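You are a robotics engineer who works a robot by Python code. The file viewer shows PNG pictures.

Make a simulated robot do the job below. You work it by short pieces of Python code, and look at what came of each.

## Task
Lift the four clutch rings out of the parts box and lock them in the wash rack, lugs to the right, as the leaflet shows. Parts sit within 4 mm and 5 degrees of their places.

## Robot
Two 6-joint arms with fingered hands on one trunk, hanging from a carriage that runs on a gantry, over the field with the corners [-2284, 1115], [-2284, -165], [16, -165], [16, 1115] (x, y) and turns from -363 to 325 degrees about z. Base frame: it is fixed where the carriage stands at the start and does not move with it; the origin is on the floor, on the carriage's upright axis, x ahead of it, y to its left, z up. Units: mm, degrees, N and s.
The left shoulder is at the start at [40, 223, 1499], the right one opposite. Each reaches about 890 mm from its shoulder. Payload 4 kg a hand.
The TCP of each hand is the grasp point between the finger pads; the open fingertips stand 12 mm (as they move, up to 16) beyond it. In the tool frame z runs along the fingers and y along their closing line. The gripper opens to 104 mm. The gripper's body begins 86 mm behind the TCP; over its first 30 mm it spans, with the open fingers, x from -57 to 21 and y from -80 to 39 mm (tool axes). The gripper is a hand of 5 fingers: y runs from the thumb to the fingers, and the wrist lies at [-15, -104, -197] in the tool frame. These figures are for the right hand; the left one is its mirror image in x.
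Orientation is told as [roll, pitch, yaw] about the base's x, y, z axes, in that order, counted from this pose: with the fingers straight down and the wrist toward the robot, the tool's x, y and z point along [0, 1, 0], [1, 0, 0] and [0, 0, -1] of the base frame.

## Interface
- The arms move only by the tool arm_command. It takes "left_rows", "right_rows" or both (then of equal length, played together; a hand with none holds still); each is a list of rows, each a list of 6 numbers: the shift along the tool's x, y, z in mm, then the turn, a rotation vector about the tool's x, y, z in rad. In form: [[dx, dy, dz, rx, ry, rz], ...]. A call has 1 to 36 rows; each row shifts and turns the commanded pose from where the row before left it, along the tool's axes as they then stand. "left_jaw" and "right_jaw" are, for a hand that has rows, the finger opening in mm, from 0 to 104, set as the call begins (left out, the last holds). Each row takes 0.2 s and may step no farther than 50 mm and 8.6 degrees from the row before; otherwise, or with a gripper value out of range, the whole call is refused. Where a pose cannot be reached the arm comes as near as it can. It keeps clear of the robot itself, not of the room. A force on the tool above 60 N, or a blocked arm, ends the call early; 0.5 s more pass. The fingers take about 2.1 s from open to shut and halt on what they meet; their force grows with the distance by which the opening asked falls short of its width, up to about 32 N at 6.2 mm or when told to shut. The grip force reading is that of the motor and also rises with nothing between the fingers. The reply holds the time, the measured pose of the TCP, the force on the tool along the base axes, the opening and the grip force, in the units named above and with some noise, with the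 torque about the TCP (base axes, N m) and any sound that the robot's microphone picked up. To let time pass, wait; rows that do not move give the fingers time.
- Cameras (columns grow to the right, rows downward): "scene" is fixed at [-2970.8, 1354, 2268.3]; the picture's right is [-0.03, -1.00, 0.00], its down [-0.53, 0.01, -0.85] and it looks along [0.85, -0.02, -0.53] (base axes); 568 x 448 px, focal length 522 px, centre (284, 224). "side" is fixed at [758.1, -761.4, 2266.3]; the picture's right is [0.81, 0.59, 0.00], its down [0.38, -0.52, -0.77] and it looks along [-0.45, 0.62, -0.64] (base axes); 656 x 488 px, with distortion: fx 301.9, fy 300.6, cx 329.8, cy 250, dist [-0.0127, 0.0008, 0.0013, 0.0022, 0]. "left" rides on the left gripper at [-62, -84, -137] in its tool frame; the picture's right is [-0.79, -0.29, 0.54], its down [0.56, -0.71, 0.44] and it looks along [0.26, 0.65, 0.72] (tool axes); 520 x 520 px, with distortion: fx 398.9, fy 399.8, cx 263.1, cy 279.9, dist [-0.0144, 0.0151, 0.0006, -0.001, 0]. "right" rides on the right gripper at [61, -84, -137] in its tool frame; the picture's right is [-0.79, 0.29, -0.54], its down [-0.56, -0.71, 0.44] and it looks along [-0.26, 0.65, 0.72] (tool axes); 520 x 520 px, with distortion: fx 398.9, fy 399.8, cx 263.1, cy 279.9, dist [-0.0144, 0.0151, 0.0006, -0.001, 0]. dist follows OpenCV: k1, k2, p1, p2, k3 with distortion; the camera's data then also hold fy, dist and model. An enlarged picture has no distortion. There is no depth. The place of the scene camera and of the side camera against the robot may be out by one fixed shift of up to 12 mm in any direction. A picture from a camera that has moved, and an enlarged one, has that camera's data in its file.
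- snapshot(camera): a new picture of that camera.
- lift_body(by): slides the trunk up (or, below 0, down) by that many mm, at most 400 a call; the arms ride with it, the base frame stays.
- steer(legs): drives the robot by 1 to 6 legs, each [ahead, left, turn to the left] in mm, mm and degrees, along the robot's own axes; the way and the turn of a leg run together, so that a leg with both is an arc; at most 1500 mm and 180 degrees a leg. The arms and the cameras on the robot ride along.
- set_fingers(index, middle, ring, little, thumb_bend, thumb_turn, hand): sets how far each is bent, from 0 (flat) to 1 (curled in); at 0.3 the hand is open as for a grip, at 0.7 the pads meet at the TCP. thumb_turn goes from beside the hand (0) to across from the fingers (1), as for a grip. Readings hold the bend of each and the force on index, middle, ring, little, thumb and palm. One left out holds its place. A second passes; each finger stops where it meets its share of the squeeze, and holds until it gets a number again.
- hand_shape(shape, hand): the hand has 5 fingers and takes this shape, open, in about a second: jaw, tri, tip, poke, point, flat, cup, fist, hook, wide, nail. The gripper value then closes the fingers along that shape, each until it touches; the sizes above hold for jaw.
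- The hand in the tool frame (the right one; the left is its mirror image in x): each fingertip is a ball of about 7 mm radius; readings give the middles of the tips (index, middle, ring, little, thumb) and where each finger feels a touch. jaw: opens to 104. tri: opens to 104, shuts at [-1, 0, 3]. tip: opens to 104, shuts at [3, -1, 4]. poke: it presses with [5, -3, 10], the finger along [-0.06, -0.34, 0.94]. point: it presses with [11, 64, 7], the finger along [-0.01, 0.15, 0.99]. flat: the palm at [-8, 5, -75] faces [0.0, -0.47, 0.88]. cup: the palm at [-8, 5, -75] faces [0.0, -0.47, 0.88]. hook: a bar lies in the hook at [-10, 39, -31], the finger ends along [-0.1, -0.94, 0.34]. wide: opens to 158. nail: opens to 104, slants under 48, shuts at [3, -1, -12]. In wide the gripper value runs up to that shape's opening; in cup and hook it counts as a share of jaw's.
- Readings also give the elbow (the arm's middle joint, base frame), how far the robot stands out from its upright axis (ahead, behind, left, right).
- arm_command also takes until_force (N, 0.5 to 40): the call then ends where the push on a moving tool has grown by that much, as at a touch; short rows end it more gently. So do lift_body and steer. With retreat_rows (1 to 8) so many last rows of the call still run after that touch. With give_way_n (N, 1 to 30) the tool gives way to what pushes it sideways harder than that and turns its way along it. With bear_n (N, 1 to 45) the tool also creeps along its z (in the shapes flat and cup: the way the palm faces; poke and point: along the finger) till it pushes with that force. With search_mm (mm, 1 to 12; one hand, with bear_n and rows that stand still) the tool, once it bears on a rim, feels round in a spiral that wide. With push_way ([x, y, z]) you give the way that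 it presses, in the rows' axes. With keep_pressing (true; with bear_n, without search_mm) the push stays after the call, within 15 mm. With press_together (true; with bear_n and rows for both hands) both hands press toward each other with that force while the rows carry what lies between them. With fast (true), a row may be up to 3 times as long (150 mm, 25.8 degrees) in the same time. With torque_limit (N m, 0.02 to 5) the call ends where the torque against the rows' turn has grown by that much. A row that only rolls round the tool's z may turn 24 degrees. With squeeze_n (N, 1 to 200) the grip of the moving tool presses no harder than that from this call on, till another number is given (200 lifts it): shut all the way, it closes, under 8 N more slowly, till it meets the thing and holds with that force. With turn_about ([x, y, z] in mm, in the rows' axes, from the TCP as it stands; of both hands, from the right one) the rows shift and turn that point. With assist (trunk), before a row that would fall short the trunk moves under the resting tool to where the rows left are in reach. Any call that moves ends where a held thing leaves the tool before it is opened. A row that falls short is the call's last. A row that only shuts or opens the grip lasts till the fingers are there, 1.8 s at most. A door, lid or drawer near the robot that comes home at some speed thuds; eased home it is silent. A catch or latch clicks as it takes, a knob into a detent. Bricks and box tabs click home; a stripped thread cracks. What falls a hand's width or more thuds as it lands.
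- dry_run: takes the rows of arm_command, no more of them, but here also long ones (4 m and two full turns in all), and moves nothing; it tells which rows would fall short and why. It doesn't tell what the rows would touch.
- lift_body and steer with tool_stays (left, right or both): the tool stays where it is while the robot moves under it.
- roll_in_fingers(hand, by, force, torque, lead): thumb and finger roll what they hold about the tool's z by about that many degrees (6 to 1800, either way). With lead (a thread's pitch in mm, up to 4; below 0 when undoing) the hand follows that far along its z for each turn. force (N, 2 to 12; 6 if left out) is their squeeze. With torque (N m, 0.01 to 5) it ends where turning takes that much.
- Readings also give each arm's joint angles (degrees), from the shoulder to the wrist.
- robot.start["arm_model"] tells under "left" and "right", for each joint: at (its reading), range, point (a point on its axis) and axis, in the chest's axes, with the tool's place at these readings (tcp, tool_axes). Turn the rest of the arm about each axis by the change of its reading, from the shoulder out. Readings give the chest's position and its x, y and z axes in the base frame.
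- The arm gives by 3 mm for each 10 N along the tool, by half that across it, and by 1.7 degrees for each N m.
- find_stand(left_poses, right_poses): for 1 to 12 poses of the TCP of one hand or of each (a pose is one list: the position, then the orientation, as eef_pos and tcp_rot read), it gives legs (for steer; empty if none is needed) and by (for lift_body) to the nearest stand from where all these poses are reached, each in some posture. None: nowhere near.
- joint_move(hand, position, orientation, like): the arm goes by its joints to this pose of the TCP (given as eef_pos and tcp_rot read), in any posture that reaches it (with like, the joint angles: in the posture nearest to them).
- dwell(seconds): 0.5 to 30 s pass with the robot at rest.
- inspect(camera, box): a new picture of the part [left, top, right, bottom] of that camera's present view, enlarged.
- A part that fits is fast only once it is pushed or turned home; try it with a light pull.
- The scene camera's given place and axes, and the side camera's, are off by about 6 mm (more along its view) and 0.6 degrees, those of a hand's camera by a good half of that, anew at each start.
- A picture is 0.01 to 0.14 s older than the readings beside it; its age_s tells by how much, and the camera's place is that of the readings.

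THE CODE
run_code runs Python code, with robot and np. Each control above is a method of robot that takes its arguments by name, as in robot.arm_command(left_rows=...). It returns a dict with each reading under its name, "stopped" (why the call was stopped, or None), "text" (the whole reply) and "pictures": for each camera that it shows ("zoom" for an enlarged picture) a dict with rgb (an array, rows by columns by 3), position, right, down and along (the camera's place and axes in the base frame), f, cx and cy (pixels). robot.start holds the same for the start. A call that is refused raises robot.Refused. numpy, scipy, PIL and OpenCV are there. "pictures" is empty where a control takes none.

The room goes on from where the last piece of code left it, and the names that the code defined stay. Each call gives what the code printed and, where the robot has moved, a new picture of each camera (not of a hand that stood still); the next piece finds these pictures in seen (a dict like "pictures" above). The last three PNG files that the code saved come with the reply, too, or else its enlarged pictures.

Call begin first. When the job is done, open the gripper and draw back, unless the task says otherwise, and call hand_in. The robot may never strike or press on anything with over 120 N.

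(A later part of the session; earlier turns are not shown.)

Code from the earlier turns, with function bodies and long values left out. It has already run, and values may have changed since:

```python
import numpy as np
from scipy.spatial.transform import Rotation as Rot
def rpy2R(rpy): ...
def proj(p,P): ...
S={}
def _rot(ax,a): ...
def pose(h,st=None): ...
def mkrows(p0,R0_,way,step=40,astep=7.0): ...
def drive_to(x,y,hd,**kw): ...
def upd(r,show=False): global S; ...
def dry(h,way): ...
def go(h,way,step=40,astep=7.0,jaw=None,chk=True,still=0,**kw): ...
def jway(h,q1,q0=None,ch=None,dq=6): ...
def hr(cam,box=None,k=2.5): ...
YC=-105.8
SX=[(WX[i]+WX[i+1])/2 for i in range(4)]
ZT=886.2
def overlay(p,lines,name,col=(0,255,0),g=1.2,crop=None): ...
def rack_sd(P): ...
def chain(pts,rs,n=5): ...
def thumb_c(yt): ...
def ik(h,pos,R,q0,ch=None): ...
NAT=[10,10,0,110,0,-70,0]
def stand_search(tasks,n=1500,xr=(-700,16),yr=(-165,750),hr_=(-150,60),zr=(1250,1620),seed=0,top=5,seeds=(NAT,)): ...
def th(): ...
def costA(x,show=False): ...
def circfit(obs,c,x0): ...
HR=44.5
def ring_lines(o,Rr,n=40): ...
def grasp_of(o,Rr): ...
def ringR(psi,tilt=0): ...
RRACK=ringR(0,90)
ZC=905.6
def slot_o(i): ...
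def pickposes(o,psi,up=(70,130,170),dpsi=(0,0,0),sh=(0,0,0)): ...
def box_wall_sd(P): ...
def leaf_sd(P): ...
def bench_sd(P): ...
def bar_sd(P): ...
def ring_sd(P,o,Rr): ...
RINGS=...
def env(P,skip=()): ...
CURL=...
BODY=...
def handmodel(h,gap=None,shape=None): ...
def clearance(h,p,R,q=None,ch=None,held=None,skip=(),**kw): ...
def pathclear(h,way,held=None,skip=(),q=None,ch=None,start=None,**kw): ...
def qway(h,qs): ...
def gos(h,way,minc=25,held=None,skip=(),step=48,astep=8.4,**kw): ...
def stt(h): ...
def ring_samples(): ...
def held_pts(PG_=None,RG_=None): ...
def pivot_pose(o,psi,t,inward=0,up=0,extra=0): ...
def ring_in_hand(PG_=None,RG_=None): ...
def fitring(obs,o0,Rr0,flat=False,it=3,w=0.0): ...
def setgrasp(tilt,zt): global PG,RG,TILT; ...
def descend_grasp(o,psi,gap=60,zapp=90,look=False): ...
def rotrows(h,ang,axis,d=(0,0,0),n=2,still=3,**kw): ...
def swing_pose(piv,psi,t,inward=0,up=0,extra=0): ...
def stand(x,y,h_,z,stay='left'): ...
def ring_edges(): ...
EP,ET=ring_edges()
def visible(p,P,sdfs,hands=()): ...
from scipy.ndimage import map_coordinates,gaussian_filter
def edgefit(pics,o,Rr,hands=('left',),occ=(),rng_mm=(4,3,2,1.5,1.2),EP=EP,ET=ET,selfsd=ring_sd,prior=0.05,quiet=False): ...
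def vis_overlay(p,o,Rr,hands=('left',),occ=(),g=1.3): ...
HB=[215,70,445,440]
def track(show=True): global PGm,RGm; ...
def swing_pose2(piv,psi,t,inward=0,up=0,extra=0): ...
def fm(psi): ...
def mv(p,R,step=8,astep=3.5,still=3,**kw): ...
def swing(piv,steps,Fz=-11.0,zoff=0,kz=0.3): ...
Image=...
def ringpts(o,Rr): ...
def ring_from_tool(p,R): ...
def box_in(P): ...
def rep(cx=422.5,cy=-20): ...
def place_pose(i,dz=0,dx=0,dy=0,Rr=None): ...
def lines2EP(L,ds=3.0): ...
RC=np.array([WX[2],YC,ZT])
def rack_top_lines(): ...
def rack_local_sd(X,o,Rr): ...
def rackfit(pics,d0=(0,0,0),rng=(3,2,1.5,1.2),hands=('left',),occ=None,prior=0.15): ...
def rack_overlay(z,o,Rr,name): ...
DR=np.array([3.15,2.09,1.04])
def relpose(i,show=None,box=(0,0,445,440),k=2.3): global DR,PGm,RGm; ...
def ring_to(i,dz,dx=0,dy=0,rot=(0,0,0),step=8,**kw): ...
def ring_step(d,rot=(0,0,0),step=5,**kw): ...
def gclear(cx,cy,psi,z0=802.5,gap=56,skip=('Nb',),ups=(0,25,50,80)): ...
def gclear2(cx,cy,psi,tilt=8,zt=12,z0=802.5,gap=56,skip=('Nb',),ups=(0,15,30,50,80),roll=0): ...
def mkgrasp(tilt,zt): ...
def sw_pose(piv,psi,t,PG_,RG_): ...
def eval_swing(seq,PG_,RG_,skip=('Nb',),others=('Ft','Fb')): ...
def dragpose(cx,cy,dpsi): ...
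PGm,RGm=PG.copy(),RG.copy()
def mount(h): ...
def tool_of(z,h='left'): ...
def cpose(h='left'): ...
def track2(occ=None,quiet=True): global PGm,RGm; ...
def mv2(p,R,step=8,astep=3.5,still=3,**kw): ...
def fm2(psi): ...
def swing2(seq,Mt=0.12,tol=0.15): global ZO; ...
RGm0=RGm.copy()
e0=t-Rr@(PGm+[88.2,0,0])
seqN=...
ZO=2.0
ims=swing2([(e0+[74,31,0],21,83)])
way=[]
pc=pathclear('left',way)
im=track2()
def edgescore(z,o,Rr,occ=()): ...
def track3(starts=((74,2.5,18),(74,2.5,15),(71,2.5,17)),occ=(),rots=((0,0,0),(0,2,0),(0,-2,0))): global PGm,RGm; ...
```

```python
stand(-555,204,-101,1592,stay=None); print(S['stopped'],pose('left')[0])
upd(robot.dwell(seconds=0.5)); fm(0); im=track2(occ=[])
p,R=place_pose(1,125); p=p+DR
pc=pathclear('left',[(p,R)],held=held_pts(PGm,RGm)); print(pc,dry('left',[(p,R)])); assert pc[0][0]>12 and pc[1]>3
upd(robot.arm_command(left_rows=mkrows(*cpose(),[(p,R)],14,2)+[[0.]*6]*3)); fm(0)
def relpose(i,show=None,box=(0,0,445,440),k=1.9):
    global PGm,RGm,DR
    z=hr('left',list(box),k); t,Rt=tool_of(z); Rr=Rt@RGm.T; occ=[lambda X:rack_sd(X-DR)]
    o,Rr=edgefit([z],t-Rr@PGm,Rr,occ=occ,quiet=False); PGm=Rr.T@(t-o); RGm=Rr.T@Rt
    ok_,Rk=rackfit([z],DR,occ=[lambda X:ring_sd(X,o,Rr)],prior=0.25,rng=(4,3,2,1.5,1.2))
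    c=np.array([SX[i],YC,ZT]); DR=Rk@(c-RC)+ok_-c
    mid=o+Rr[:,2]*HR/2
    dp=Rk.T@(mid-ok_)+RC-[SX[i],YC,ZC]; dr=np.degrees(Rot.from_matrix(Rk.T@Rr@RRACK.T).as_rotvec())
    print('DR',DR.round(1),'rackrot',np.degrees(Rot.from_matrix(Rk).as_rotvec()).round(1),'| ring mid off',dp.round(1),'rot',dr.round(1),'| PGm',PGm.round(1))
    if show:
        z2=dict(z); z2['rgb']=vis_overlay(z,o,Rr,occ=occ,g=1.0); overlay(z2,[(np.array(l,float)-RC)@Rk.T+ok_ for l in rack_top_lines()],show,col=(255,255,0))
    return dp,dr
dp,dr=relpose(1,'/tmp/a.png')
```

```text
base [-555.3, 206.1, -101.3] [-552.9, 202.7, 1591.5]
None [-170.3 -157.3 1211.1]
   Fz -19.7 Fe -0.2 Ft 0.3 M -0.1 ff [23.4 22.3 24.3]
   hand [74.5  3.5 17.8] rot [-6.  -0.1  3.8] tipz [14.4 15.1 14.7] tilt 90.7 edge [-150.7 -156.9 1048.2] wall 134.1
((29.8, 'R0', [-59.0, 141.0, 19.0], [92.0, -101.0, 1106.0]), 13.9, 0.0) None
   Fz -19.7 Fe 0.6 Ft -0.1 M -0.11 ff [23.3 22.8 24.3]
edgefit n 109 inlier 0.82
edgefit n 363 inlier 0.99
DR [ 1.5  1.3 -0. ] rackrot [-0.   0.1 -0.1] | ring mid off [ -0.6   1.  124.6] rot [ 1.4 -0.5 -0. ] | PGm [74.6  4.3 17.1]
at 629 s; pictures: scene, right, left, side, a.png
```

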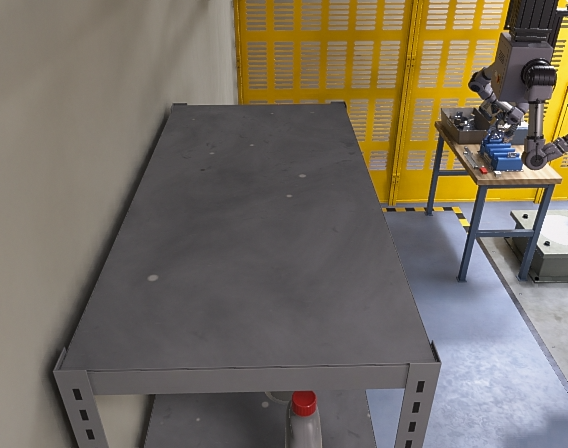

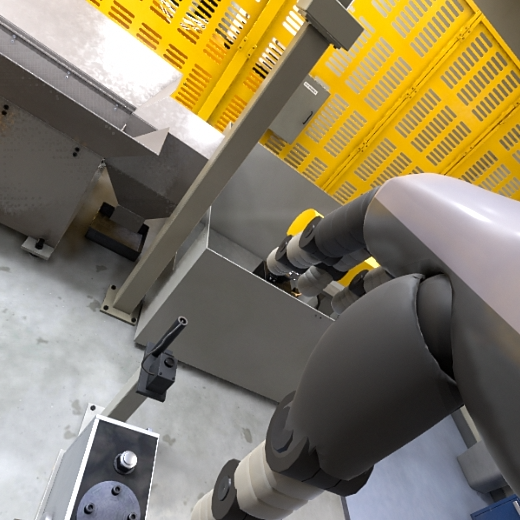

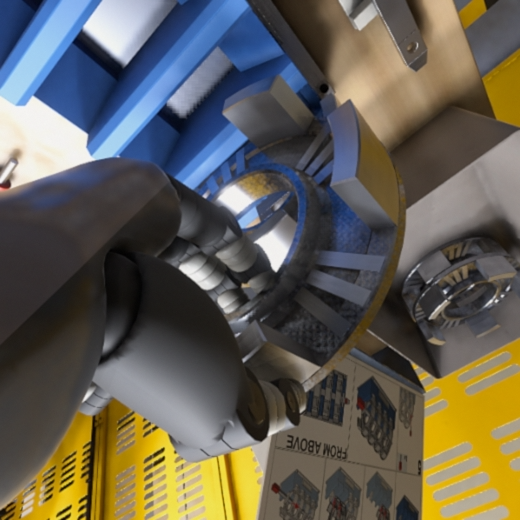

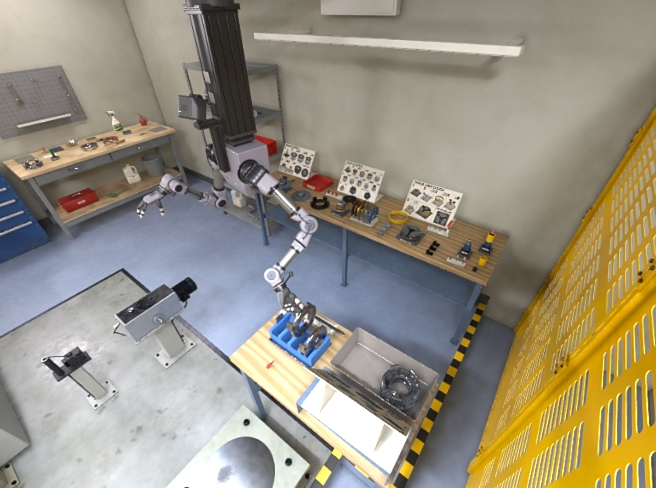

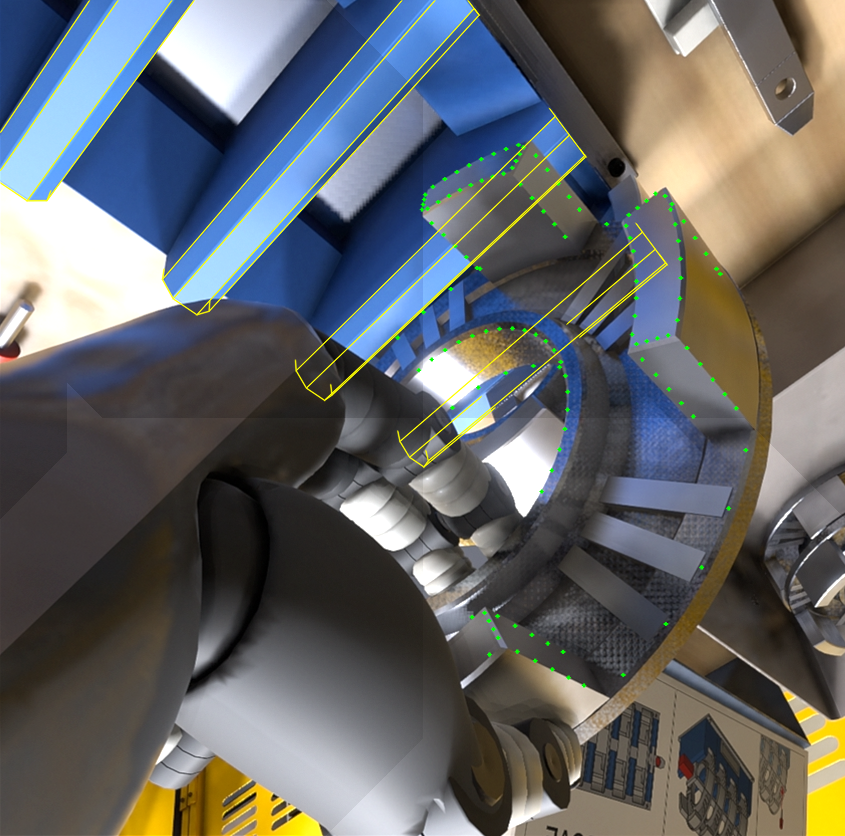

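```python
def ring_step(d,rot=(0,0,0),step=5,**kw):
    p,R=cpose(); Rr=R@RGm.T; o=p-Rr@PGm; mid=o+Rr[:,2]*HR/2; Q=Rot.from_rotvec(np.radians(rot)).as_matrix()
    upd(robot.arm_command(left_rows=mkrows(p,R,[(mid+np.array(d,float)+Q@(p-mid),Q@R)],step,1.5)+[[0.]*6]*3,**kw))
    print('stopped',bool(S['stopped']),'F',np.round(S['left_mean force'] if 'left_mean force' in S else S['left_contact_force'],1),'M',S['left_moment'],'ff',np.array(S['left_finger forces'])[[0,1,4]],'moved',(cpose()[0]-p).round(1))
def lower_in(i,dp,dr,levels=(78,35)):
    for dz in levels:
        ring_step(np.array([0,0.8,dz])-dp,-dr,until_force=5); dp,dr=relpose(i,'/tmp/a.png')
        if S['stopped']: raise Exception('touch')
    return dp,dr
dp,dr=lower_in(1,dp,dr)
p,R=cpose(); print(clearance('left',p+[0,0,-48],R,np.array(S['left_joint angles'])))
```

```text
stopped False F [  0.2   0.2 -19.7] M [0.08, 0.09, -0.03] ff [23.6 22.5 24.3] moved [  3.6   1.5 -44.2]
edgefit n 120 inlier 0.79
edgefit n 311 inlier 0.97
DR [3.1 0.6 1.2] rackrot [-0.3  0.  -0. ] | ring mid off [ 1.3  1.  79. ] rot [0.3 0.4 0. ] | PGm [75.   4.3 17.8]
stopped False F [ -0.3  -0.2 -19.5] M [0.11, 0.04, 0.0] ff [23.5 22.4 24.2] moved [ -3.5   0.9 -44.7]
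edgefit n 109 inlier 0.8
edgefit n 253 inlier 0.95
DR [1.6 1.6 0.5] rackrot [ 0.3 -0.1  0. ] | ring mid off [-0.1  1.  34.7] rot [-0.7 -0.  -0. ] | PGm [75.3  4.4 17.9]
(30.3, 'R0', [-0.0, -27.0, 3.0])
at 635 s; pictures: scene, left, side, a.png
```

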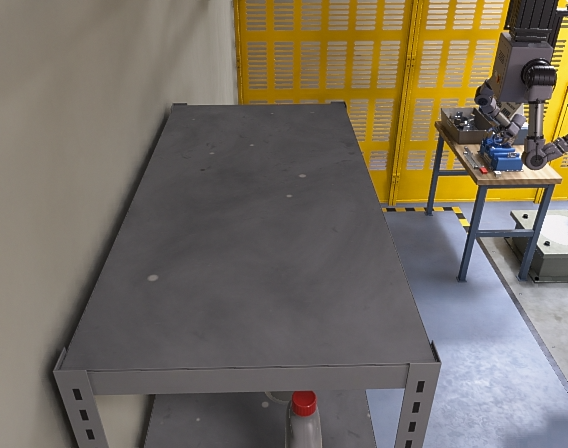

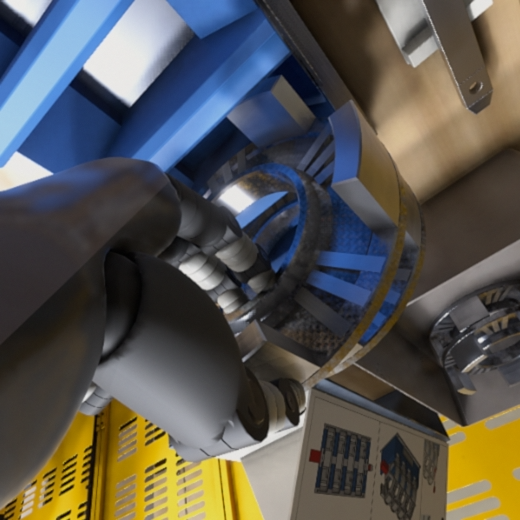

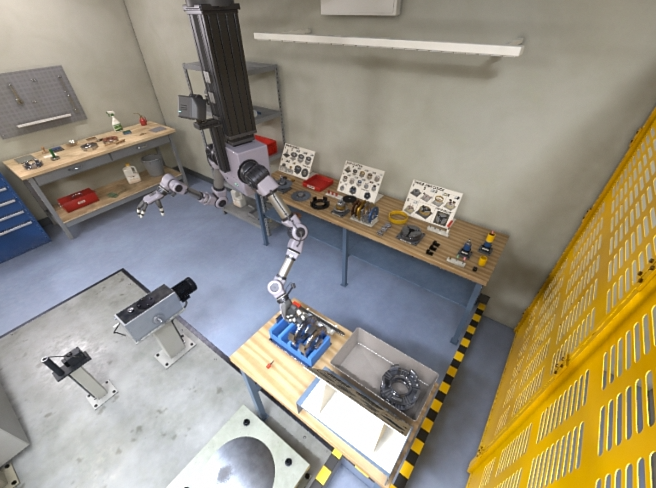

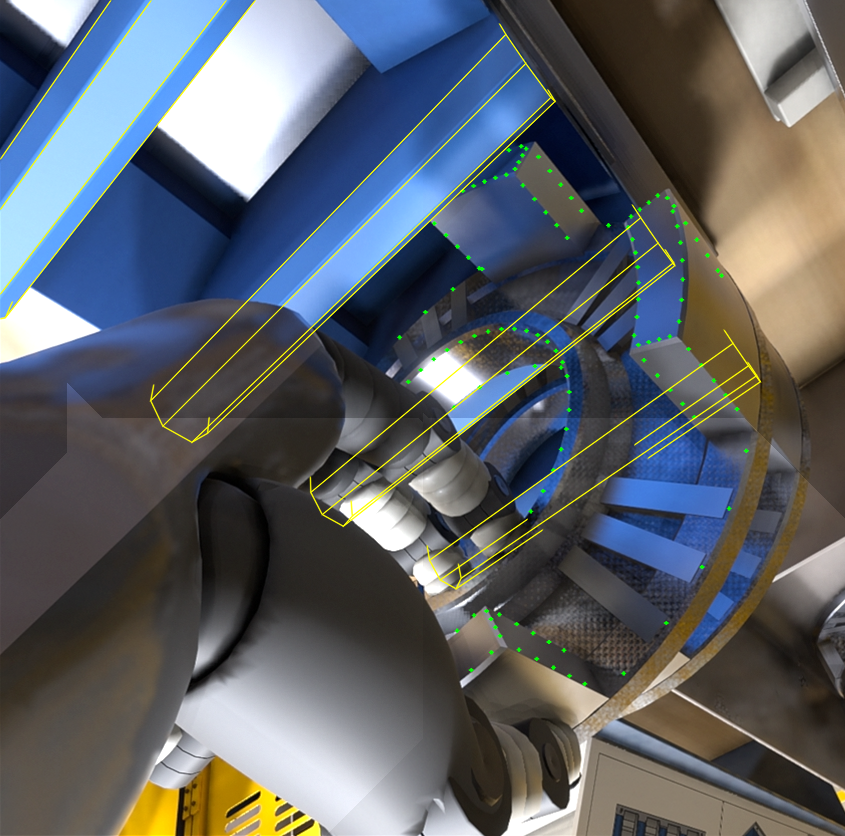

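```python
def seat(i,dp,dr):
    ring_step(np.array([0,0.8,8])-dp,-dr*0.7,until_force=5)
    if not S['stopped']: ring_step([0,0,-12],step=1.5,until_force=6)
    for k in range(5):
        ring_step([0,0,-2.5],step=1.25)
        if S['left_mean force'][2]>-4: break
    return relpose(i,'/tmp/a.png')
dp,dr=seat(1,dp,dr)
assert abs(dp[2])<3.5
upd(robot.arm_command(left_rows=[[0.]*6]*6,left_jaw=58)); print(S['left_mean force'],S['left_finger forces'])
dp,dr=relpose(1,'/tmp/a.png')
```

```text
stopped False F [ -0.2  -0.1 -19.9] M [0.06, 0.11, -0.04] ff [23.7 22.3 24.2] moved [  1.1  -1.1 -25.9]
STOPPED stopped in row 8 (left hand): the force on the tool changed by as much as was asked; the commanded pose now lies on the row's line, as far along as the tool got
  >> stopped in row 8 (left hand): the force on the tool changed by as much as was asked; the commanded pose now lies on the row's line, as far along as the tool got
stopped True F [ -0.2  -0.1 -18.4] M [0.07, 0.08, -0.01] ff [22.5 21.1 24.5] moved [ 1.2  0.2 -8.2]
stopped False F [ -1.    1.2 -10.3] M [0.12, 0.16, -0.04] ff [19.6 19.2 27.1] moved [ 0.5  0.4 -1.2]
stopped False F [-1.   0.2 -4.6] M [0.01, 0.11, -0.03] ff [18.  16.9 29.8] moved [-1.9 -0.2 -1.6]
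stopped False F [-1.2  2.3 -0.4] M [0.06, 0.03, 0.0] ff [16.2 15.4 31.7] moved [ 2.8 -0.4 -0.5]
edgefit n 100 inlier 0.68
edgefit n 222 inlier 0.81
DR [3.5 1.3 1.4] rackrot [-0.7  0.1 -0.1] | ring mid off [-1.4  0.9  1.5] rot [ 0.8  1.5 -1.5] | PGm [70.4  4.  17. ]
[-0.17, -0.04, -1.64] [0.0, 0.0, 0.1, 0.1, 0.1, 0.1]
edgefit n 99 inlier 0.75
edgefit n 239 inlier 0.84
DR [2.5 1.6 0.9] rackrot [-0.5 -0.  -0.1] | ring mid off [-3.5  1.1  1.1] rot [ 0.5 -0.5 -1.7] | PGm [71.1  5.4 15.3]
at 646 s; pictures: scene, left, side, a.png
```

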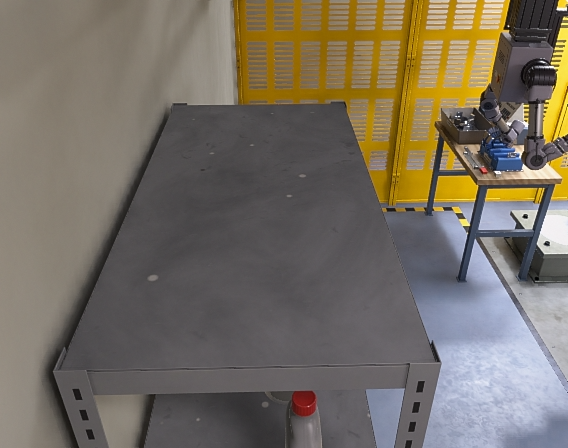

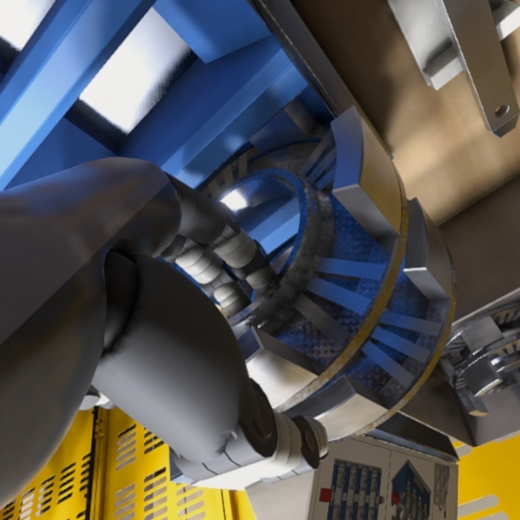

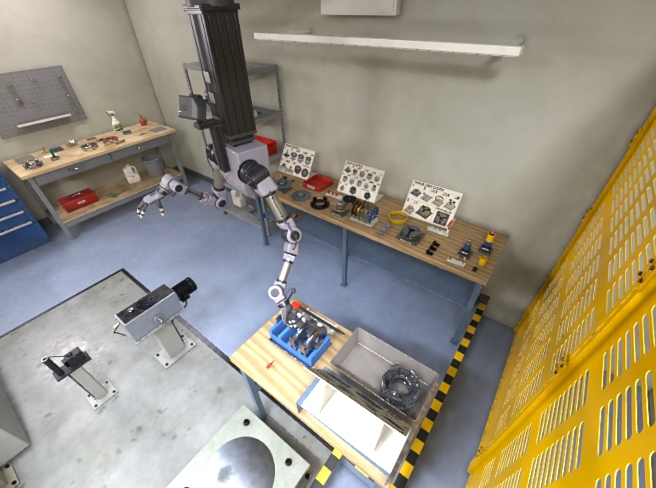

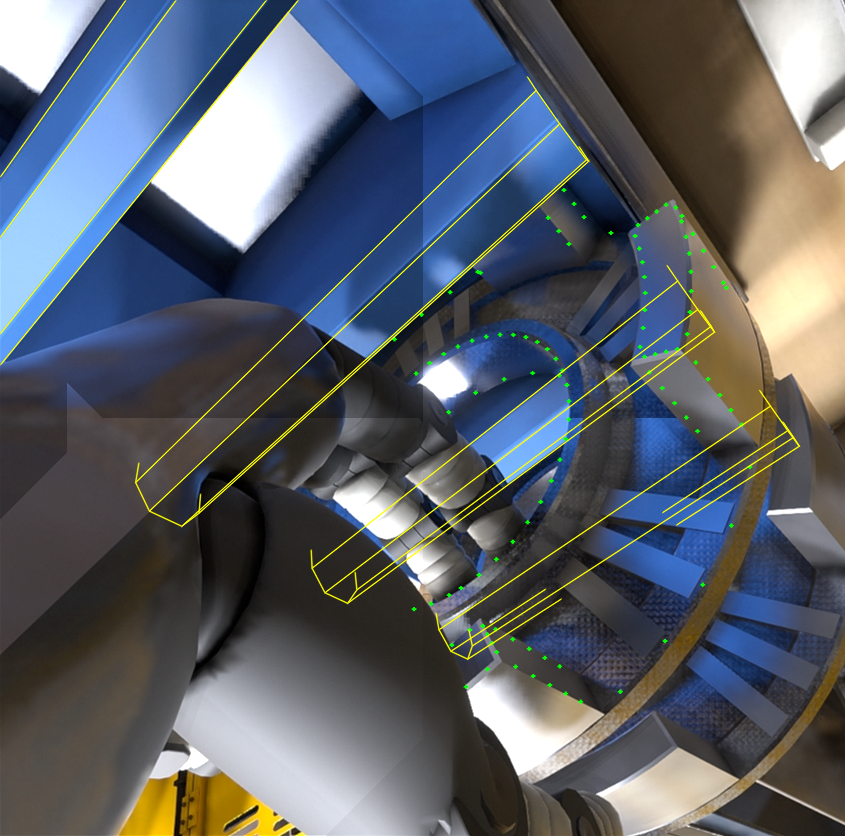

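```python
RINGS['R1']=(slot_o(1)+[1.5,1,1],RRACK.copy())
def back_out():
    p,R=pose('left')
    go('left',[(p+[0,0,-4],R)],step=3,chk=False,still=1); print(S['left_finger forces'])
    way=[(p+[-60,0,-2],R),(p+[-85,0,40],R)]; print(pathclear('left',way))
    go('left',way,step=10,until_force=5,still=1); print(S['stopped'])
back_out()
zs=[hr('left',[0,0,520,500],2.0)]
p,R=pose('left'); gos('left',(p+[50,0,110],R),minc=10,step=20,still=2); zs.append(hr('left',[0,0,520,500],2.0))
def fit_rack_rings(zs,keys,show=None,rng=(5,4,3,2,1.5,1.2)):
    out=[]
    for n,z in enumerate(zs):
        hands=(z['cam'],) if n==len(zs)-1 else ()
        ok_,Rk=rackfit([z],DR,prior=0.25,rng=(4,3,2,1.5,1.2),hands=hands); im=z['rgb']; d_=ok_-RC
        for k in keys:
            i=int(k[1]); oc=[lambda X:rack_sd(X-d_)]+[lambda X,o=o,R=R:ring_sd(X,o,R) for kk,(o,R) in RINGS.items() if kk!=k]
            o,Rr=edgefit([z],slot_o(i)+d_+[0,.8,1],RRACK,hands=hands,occ=oc,rng_mm=rng); mid=o+Rr[:,2]*HR/2
            print(n,k,'off',(Rk.T@(mid-ok_)+RC-[SX[i],YC,ZC]).round(1),'rot',np.degrees(Rot.from_matrix(Rk.T@Rr@RRACK.T).as_rotvec()).round(1),'rack',d_.round(1))
            z2=dict(z); z2['rgb']=im; im=vis_overlay(z2,o,Rr,hands=hands,occ=oc,g=1.0)
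        z2=dict(z); z2['rgb']=im; overlay(z2,[(np.array(l,float)-RC)@Rk.T+ok_ for l in rack_top_lines()],f'/tmp/v{n}.png',col=(255,255,0))
fit_rack_rings(zs,['R0','R1'])
```

```text
[0.0, 0.1, 0.1, 0.0, 0.0, 0.0]
((5.6, 'R1', [-0.0, -37.0, 3.0], [77.0, -99.0, 971.0]), 32.8, 0.0)
None
clear ((37.8, 'R1', [-8.0, 36.0, 4.0], [20.0, -98.0, 1050.0]), 29.4, 0.0)
edgefit n 487 inlier 0.8
edgefit n 101 inlier 0.65
0 R0 off [-7.4  1.8  2.6] rot [ 0.8 -1.  -0.9] rack [4.3 0.6 0.7]
edgefit n 148 inlier 0.7
0 R1 off [-4.1  0.9  2.9] rot [-0.  -1.2 -1. ] rack [4.3 0.6 0.7]
edgefit n 404 inlier 0.94
edgefit n 99 inlier 0.73
1 R0 off [-6.2  1.4  4.2] rot [-0.4 -0.9 -1.5] rack [3.5 0.6 0.7]
edgefit n 147 inlier 0.76
1 R1 off [-1.6  1.   1.8] rot [-0.5 -1.4 -0.6] rack [3.5 0.6 0.7]
at 654 s; pictures: scene, left, side, v0.png, v1.png
```

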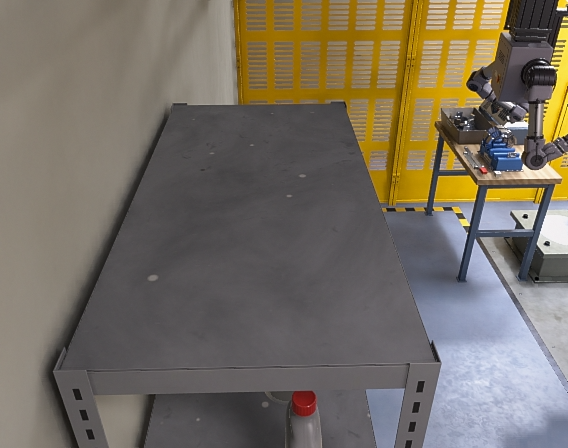

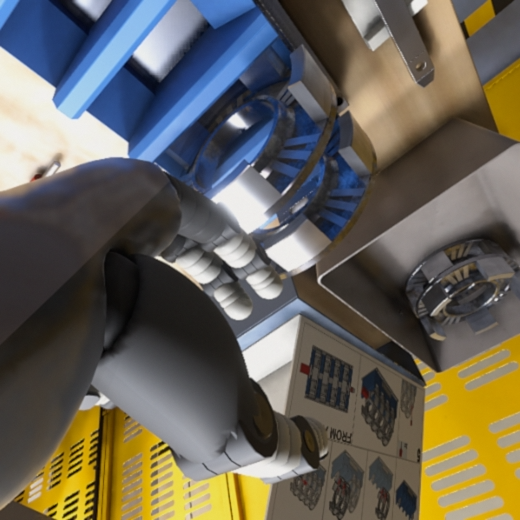

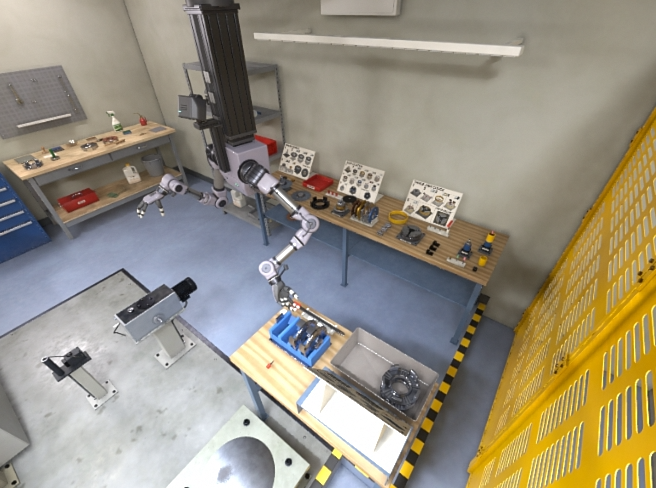

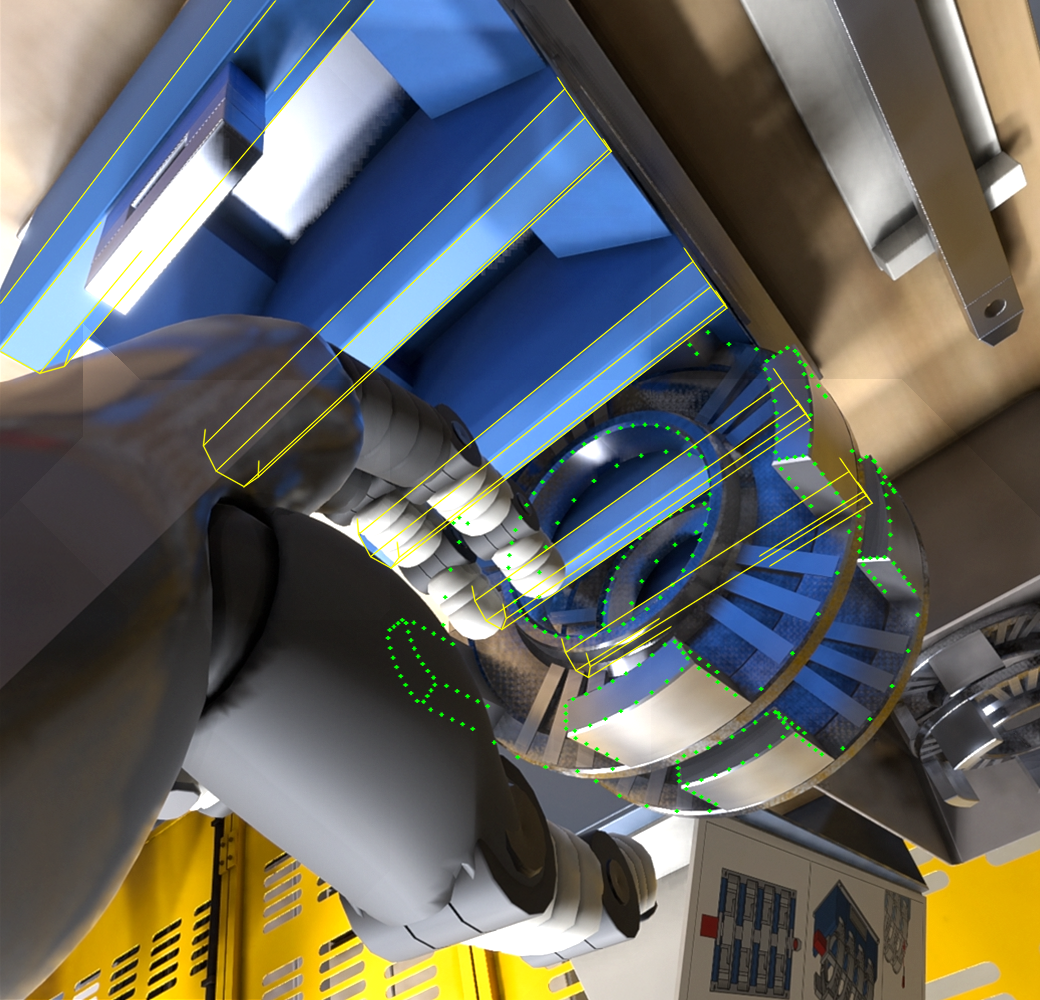

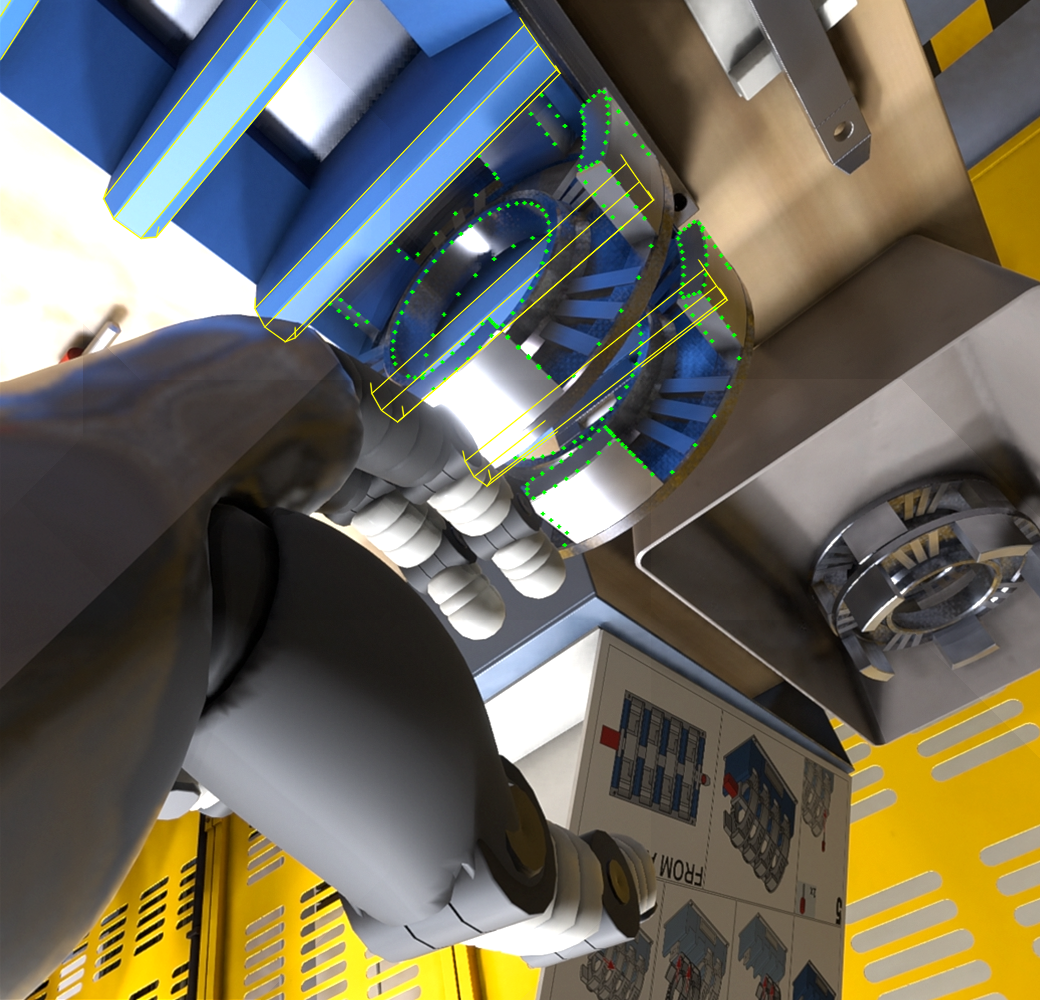

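```python
cF=np.array([612.4,-28,848.2]); PG8,RG8=mkgrasp(8,12)
def far_poses(psi,c=cF):
    pv=c-ringR(psi)[:,0]*83
    return [(c+ringR(psi)@PG8+[0,0,120],ringR(psi)@RG8)]+[sw_pose(pv+[0,0,u],psi,t,PG8,RG8)[:2] for t,u in [(0,0),(30,0),(60,0),(80,0),(90,110)]]
for psi in (30,-30):
    res=stand_search([('left',far_poses(psi))],n=600,xr=(-250,16),yr=(-100,600),hr_=(-150,-40),zr=(1350,1620),seeds=(np.array([0,40,0,90,40,-60,-40]),),top=2)
    for m,s_,qs in res: print(psi,round(m,1),s_.round(0),[q.round(0).astype(int).tolist() for q in qs[0]])
for psi in (-40,-30,-20,-10,0,10,20,30,40,50,60,67): print(psi,gclear2(612.4,-28,psi,8,z0=848.2,skip=('Ft',)))
```

```text
30 -10.2 [   6.  160. -107. 1469.] [[-39, 53, 0, 6, -29, 99, 23]]
30 -10.5 [  -4.  228.  -98. 1420.] [[-47, 80, 0, 41, 164, -82, -132]]
-30 -10.1 [ -42.   16.  -92. 1427.] [[-12, 68, 0, 38, 93, -110, -172]]
-30 -10.1 [  16.  147.  -95. 1350.] [[-50, 97, 0, 60, 143, -94, -160]]
-40 (17.7, 'leaflet', [15.0, -104.0, -197.0], 0)
-30 (8.8, 'box', [-2.0, -46.0, -53.0], 0)
-20 (0.5, 'box', [-2.0, -46.0, -53.0], 0)
-10 (-4.4, 'box', [-2.0, -46.0, -53.0], 0)
0 (-5.6, 'box', [-2.0, -46.0, -53.0], 0)
10 (-3.3, 'box', [-2.0, -46.0, -53.0], 0)
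20 (2.5, 'box', [-2.0, -46.0, -53.0], 0)
30 (11.8, 'box', [-2.0, -46.0, -53.0], 0)
40 (24.1, 'box', [-2.0, -46.0, -53.0], 0)
50 (10.8, 'Fb', [-0.0, -36.0, 3.0], 0)
60 (5.8, 'Fb', [-0.0, -36.0, 3.0], 0)
67 (3.0, 'box', [-2.0, -46.0, -53.0], 0)
at 654 s; pictures: none, as the robot has not moved
```

```python
seeds=(np.array([0,40,0,60,70,-60,-90]),)
for psi in (25,35,45,-30):
    P=far_poses(psi); P[0]=(P[1][0]+[0,0,55],P[1][1])
    res=stand_search([('left',[P[1],P[0]]+P[1:])],n=500,xr=(-40,16),yr=(-165,400),hr_=(-110,-30),zr=(1250,1560),seeds=seeds,top=2)
    for m,s_,qs in res[:1]: print(psi,round(m,1),s_.round(0),[q.round(0).astype(int).tolist() for q in qs[0]])
```

```text
25 -10.1 [   9. -122.  -76. 1363.] [[-11, 63, 0, 20, 111, -102, -155]]
35 -10.1 [  16. -130.  -45. 1286.] [[22, 52, 0, 57, 86, -114, -117], [18, 59, 0, 66, 97, -115, -108], [22, 52, 0, 57, 86, -114, -117], [-14, 84, 0, 107, 95, -77, -85], [-32, 107, 0, 136, 64, -68, -39], [-50, 145, 0, 144, 54, -64, 3]]
45 -10.1 [  -5.  107.  -40. 1262.] [[51, 22, 0, 43, 58, -109, -102], [49, 24, 0, 55, 63, -115, -92]]
-30 -10.1 [  14.  153. -103. 1350.] [[1, 62, 0, 22, 84, -109, -172]]
at 654 s; pictures: none, as the robot has not moved
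```

```python
drive_to(-555,204,-70); drive_to(-30,150,-70); print(pose('left')[0],S['left_joint angles'])
upd(robot.hand_shape(shape='flat',hand='left')); print(S['left_fingertips'],S['left_bend'])
upd(robot.set_fingers(index=0.05,middle=0.05,ring=1,little=1,hand='left')); print(S['left_fingertips'],S['left_bend'])
```

```text
base [-552.2, 203.2, -69.6] [-552.5, 203.4, 1591.2]
base [-28.0, 149.8, -69.6] [-28.7, 150.6, 1590.9]
[ 648.2  211.7 1129.2] [-36.3, 41.2, 0.0, 101.3, -13.9, -80.0, -55.9]
[[-14.9, 91.9, -18.8], [9.4, 103.2, -15.8], [33.6, 89.8, -15.7], [56.7, 66.6, -26.9], [-45.4, 53.1, -45.1]] [0.03, 0.02, 0.07, 0.15, 0.71, 0.06]
[[-14.2, 88.3, -15.8], [9.8, 100.0, -12.8], [28.1, 31.2, 4.3], [48.6, 26.8, -10.3], [-40.8, 57.4, -47.3]] [0.06, 0.05, 0.49, 0.54, 0.33, 0.0]
at 661 s; pictures: scene, right, left, side
```

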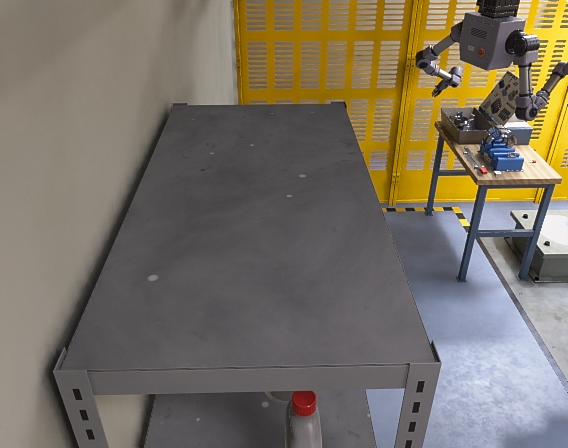

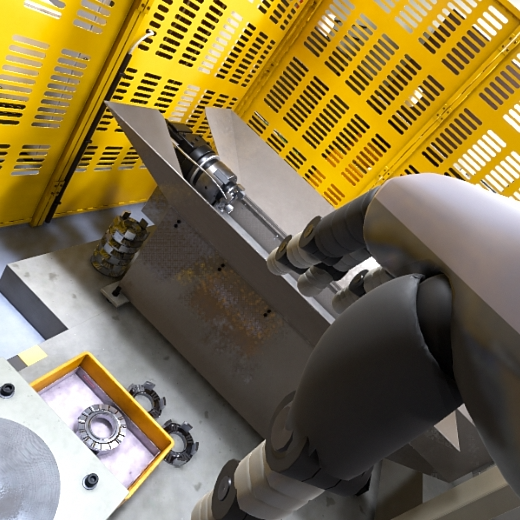

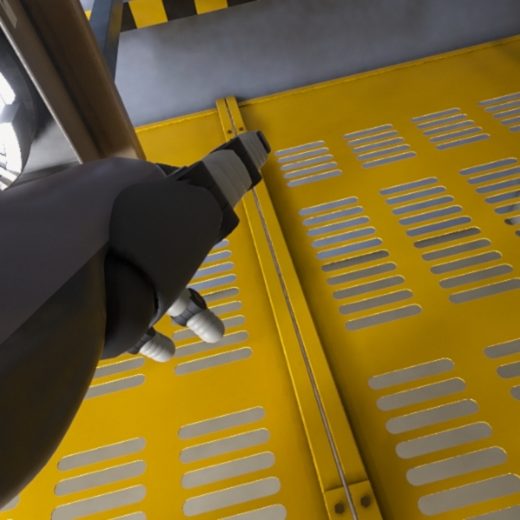

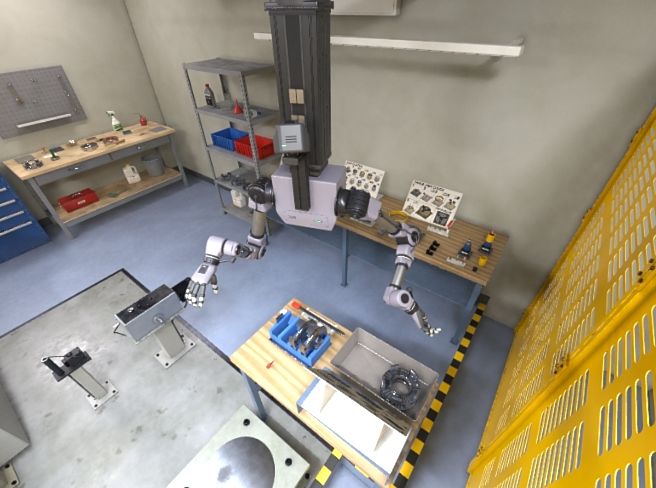

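```python
for k in range(2):
    upd(robot.set_fingers(index=0.05,middle=0.08,ring=1,little=1,thumb_bend=0.5,thumb_turn=0.95,hand='left')); print(S['left_fingertips'],S['left_bend'],S['left_finger forces'])
T=np.array(S['left_fingertips']); K=np.array([[-12,30,-80],[10,32,-80]])
for t_,k_ in zip(T[:2],K): d=t_-k_; print(d/np.linalg.norm(d),np.linalg.norm(d))
```

```text
[[-14.5, 90.1, -17.0], [10.4, 95.5, -9.3], [23.7, -23.0, -28.1], [38.4, -21.0, -32.5], [-63.6, 0.8, -19.1]] [0.05, 0.08, 0.84, 0.84, 0.76, 0.44] [0.0, 0.1, 0.0, 0.0, 0.0, 0.1]
[[-14.5, 90.1, -17.0], [10.4, 95.5, -9.3], [25.3, -20.3, -51.2], [40.0, -20.1, -52.7], [-9.5, -35.4, 3.2]] [0.05, 0.08, 0.94, 0.92, 0.57, 0.94] [0.0, 0.1, 0.0, 0.0, 0.0, 0.0]
[-0.03  0.69  0.72] 87.1048793122406
[0.   0.67 0.74] 95.03104755815333
at 664 s; pictures: scene, left, side
```

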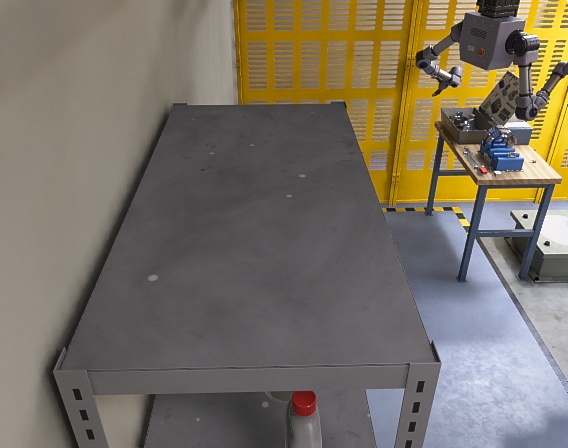

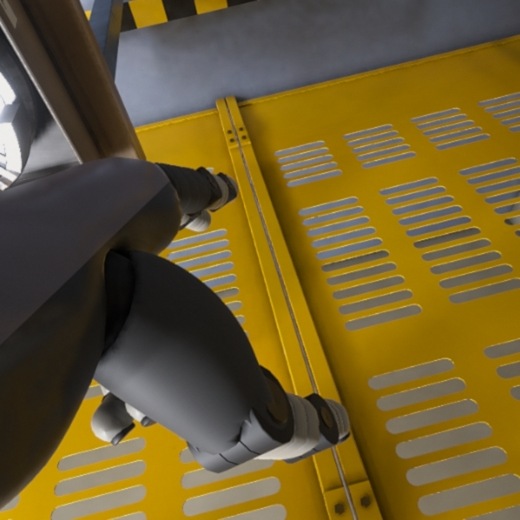

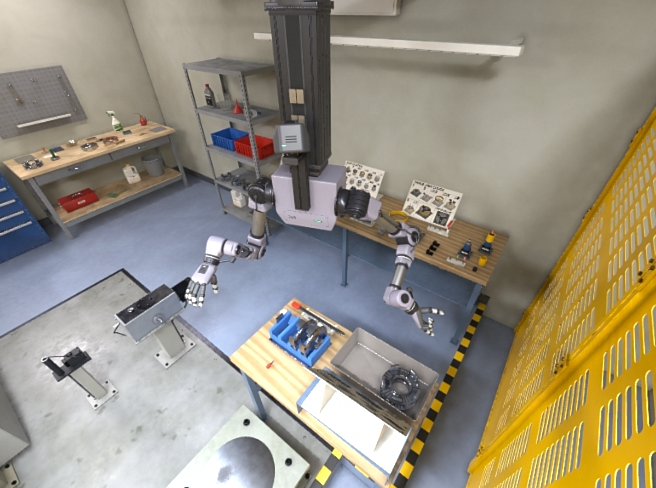

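```python
upd(robot.set_fingers(index=0.0,middle=0.0,ring=1,little=1,thumb_bend=0.4,thumb_turn=0.95,hand='left')); print(S['left_fingertips'],S['left_bend'])
_hm0=handmodel if '_hm0' not in globals() else _hm0
CUSTOM={}
def handmodel(h,gap=None,shape=None):
    if h in CUSTOM and shape is None: return CUSTOM[h]
    return _hm0(h,gap,shape)
T=np.array(S['left_fingertips']); mir=np.array([-1,1,1,1.])
tb=thumb_c(T[4,1]); tb=tb*mir; tb[:,0]+=np.interp(tb[:,2],[-80,3],[0,T[4,0]])
CUSTOM['left']=np.vstack([chain([T[0],(-12,30,-80)],[7,9.5],8),chain([T[1],(10,32,-80)],[7,9.5],8),tb,BODY*mir,CURL*mir+[0,0,3,0]])
f=T[1]-[10,32,-80]; f[0]=0; f/=np.linalg.norm(f); th=np.degrees(np.arctan2(f[1],f[2])); print(f,th)
FT=(T[0]+T[1])/2; 
def pullpose(c,ang,r,ztip,lean=0):
    R=_rot([0,0,1],ang-180)@rpy2R([0,th+lean,0]); e=np.array([np.cos(np.radians(ang)),np.sin(np.radians(ang)),0])
    mid=np.array([c[0],c[1],0.])+e*r; p=mid-R@FT; p[2]=ztip-(R@T[1])[2]; return p,R
p,R=pullpose(cF,180,20,813); print(R@f,(T@R.T+p).round(0))
RINGS['Ft']=(cF,ringR(67.2)); RINGS['Fb']=(np.array([612.4,-28,803.6]),ringR(0))
for ang in (180,186,192,198):
    for lean in (0,5):
        out=[]
        for r in (15,33):
            p,R=pullpose(cF,ang,r,813,lean); c=CUSTOM['left']; P=c[:,:3]@R.T+p; d=ring_sd(P,*RINGS['Ft'])-c[:,3]; out.append((r,'fing',d[:16].min().round(1),'rest',d[16:].min().round(1),c[16+d[16:].argmin(),:3].round().tolist()))
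        print(ang,lean,out,clearance('left',p,R,skip=('Ft','Fb','bench')))
```

```text
[[-15.1, 96.1, -24.7], [10.3, 106.3, -19.3], [25.4, -10.7, -62.8], [42.2, -11.6, -66.0], [-7.0, -48.5, 3.0]] [0.0, 0.0, 1.0, 1.0, 0.45, 0.94]
[0.   0.77 0.63] 50.75261115542406
[ 0.  0. -1.] [[591. -41. 824.]
 [594. -15. 813.]
 [553.  -0. 931.]
 [555.  17. 934.]
 [478. -33. 919.]]
180 0 [(15, 'fing', np.float64(16.7), 'rest', np.float64(2.7), [45.0, 18.0, -45.0]), (33, 'fing', np.float64(0.6), 'rest', np.float64(-3.1), [45.0, 18.0, -45.0])] (68.0, 'box', [45.0, 18.0, -45.0])
180 5 [(15, 'fing', np.float64(18.8), 'rest', np.float64(8.4), [45.0, 18.0, -45.0]), (33, 'fing', np.float64(3.1), 'rest', np.float64(-1.9), [27.0, 22.0, -35.0])] (68.0, 'box', [46.0, 27.0, -78.0])
186 0 [(15, 'fing', np.float64(16.7), 'rest', np.float64(2.7), [45.0, 18.0, -45.0]), (33, 'fing', np.float64(0.6), 'rest', np.float64(-3.1), [45.0, 18.0, -45.0])] (72.1, 'box', [46.0, 27.0, -78.0])
186 5 [(15, 'fing', np.float64(18.8), 'rest', np.float64(8.4), [45.0, 18.0, -45.0]), (33, 'fing', np.float64(3.1), 'rest', np.float64(-0.2), [45.0, 18.0, -45.0])] (71.2, 'box', [46.0, 27.0, -78.0])
192 0 [(15, 'fing', np.float64(16.7), 'rest', np.float64(2.7), [45.0, 18.0, -45.0]), (33, 'fing', np.float64(0.6), 'rest', np.float64(-0.6), [45.0, 18.0, -45.0])] (76.1, 'box', [40.0, 20.0, -92.0])
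192 5 [(15, 'fing', np.float64(18.8), 'rest', np.float64(8.4), [45.0, 18.0, -45.0]), (33, 'fing', np.float64(3.1), 'rest', np.float64(-0.1), [45.0, 18.0, -45.0])] (74.1, 'box', [40.0, 20.0, -92.0])
198 0 [(15, 'fing', np.float64(16.7), 'rest', np.float64(2.8), [45.0, 18.0, -45.0]), (33, 'fing', np.float64(0.6), 'rest', np.float64(6.3), [46.0, 22.0, -62.0])] (67.7, 'box', [-8.0, -49.0, 3.0])
198 5 [(15, 'fing', np.float64(18.8), 'rest', np.float64(8.4), [45.0, 18.0, -45.0]), (33, 'fing', np.float64(3.1), 'rest', np.float64(4.1), [45.0, 18.0, -45.0])] (71.7, 'box', [-7.0, -49.0, 3.0])
at 665 s; pictures: scene, left, side
```

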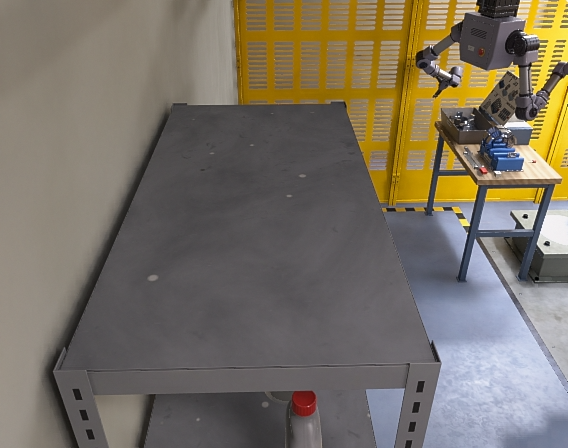

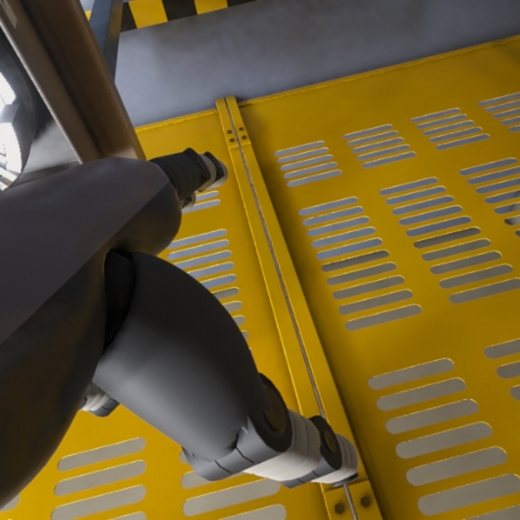

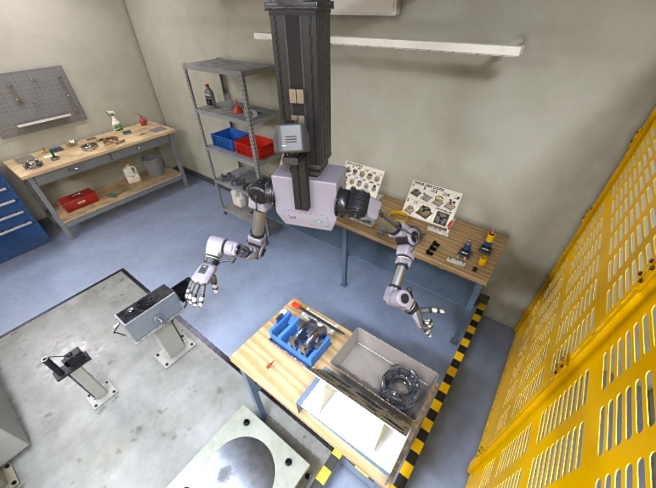

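```python
p,R=pullpose(cF,198,15,815,5)
PP=[(p+[0,0,130],R),(p,R),(p+[-165,0,0],R),(p+[-150,0,130],R)]
qc=np.array(S['left_joint angles'])
res=stand_search([('left',PP)],n=500,xr=(-150,16),yr=(0,400),hr_=(-100,-55),zr=(1400,1620),seeds=(NAT,np.array([0,30,0,60,0,-30,60.]),np.array([0,30,0,60,60,-30,0.])),top=3)
for m,s_,qs in res: print(round(m,1),s_.round(0),[q.round(0).astype(int).tolist() for q in qs[0]])
print(NAT)
```

```text
35.0 [  -8.  400.  -95. 1432.] [[-5, 66, 0, 82, 86, -78, 103], [11, 46, 0, 56, 65, -78, 84], [-3, 35, 0, 90, 53, -80, 111], [-9, 58, 0, 109, 72, -79, 128]]
32.5 [ -70.  319.  -89. 1417.] [[-4, 69, 0, 80, 89, -80, 94], [13, 48, 0, 53, 66, -81, 76], [-8, 42, 0, 94, 60, -79, 107], [-22, 76, 0, 111, 85, -64, 122]]
30.7 [  -3.  233.  -90. 1554.] [[-30, 64, 0, 88, 87, -56, 95], [-2, 39, 0, 51, 68, -63, 70], [-18, 26, 0, 85, 47, -64, 98], [-33, 49, 0, 112, 59, -63, 120]]
[10, 10, 0, 110, 0, -70, 0]
at 665 s; pictures: none, as the robot has not moved
```

```python
drive_to(-3,233,-90); print(pose('left')[0])
p0,R0_=PP[0]; p0=p0+[0,0,37+10]
q1,e=ik('left',p0,R0_,np.array([-30,64,0,88,87,-56,95.])); print(q1,e)
way=jway('left',q1); pc=pathclear('left',way); dr_=dry('left',way); print([w[0].round().tolist() for w in way][::3],pc,dr_)
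```

```text
base [-2.0, 233.4, -89.9] [-3.0, 232.8, 1591.7]
[ 654.2   58.  1130.2]
[-30.35  65.55   0.    89.85  87.39 -55.71  95.87] 0.0005122919703598022
[[654.0, 63.0, 1119.0], [648.0, 73.0, 1088.0], [633.0, 77.0, 1061.0], [612.0, 76.0, 1042.0], [588.0, 66.0, 1031.0], [565.0, 47.0, 1029.0], [545.0, 22.0, 1034.0], [532.0, -9.0, 1046.0], [526.0, -42.0, 1063.0]] ((96.3, 'Ft', [-15.0, 96.0, -25.0], [627.0, 78.0, 1054.0]), 30.0, 0.2) None
at 667 s; pictures: scene, right, left, side
```

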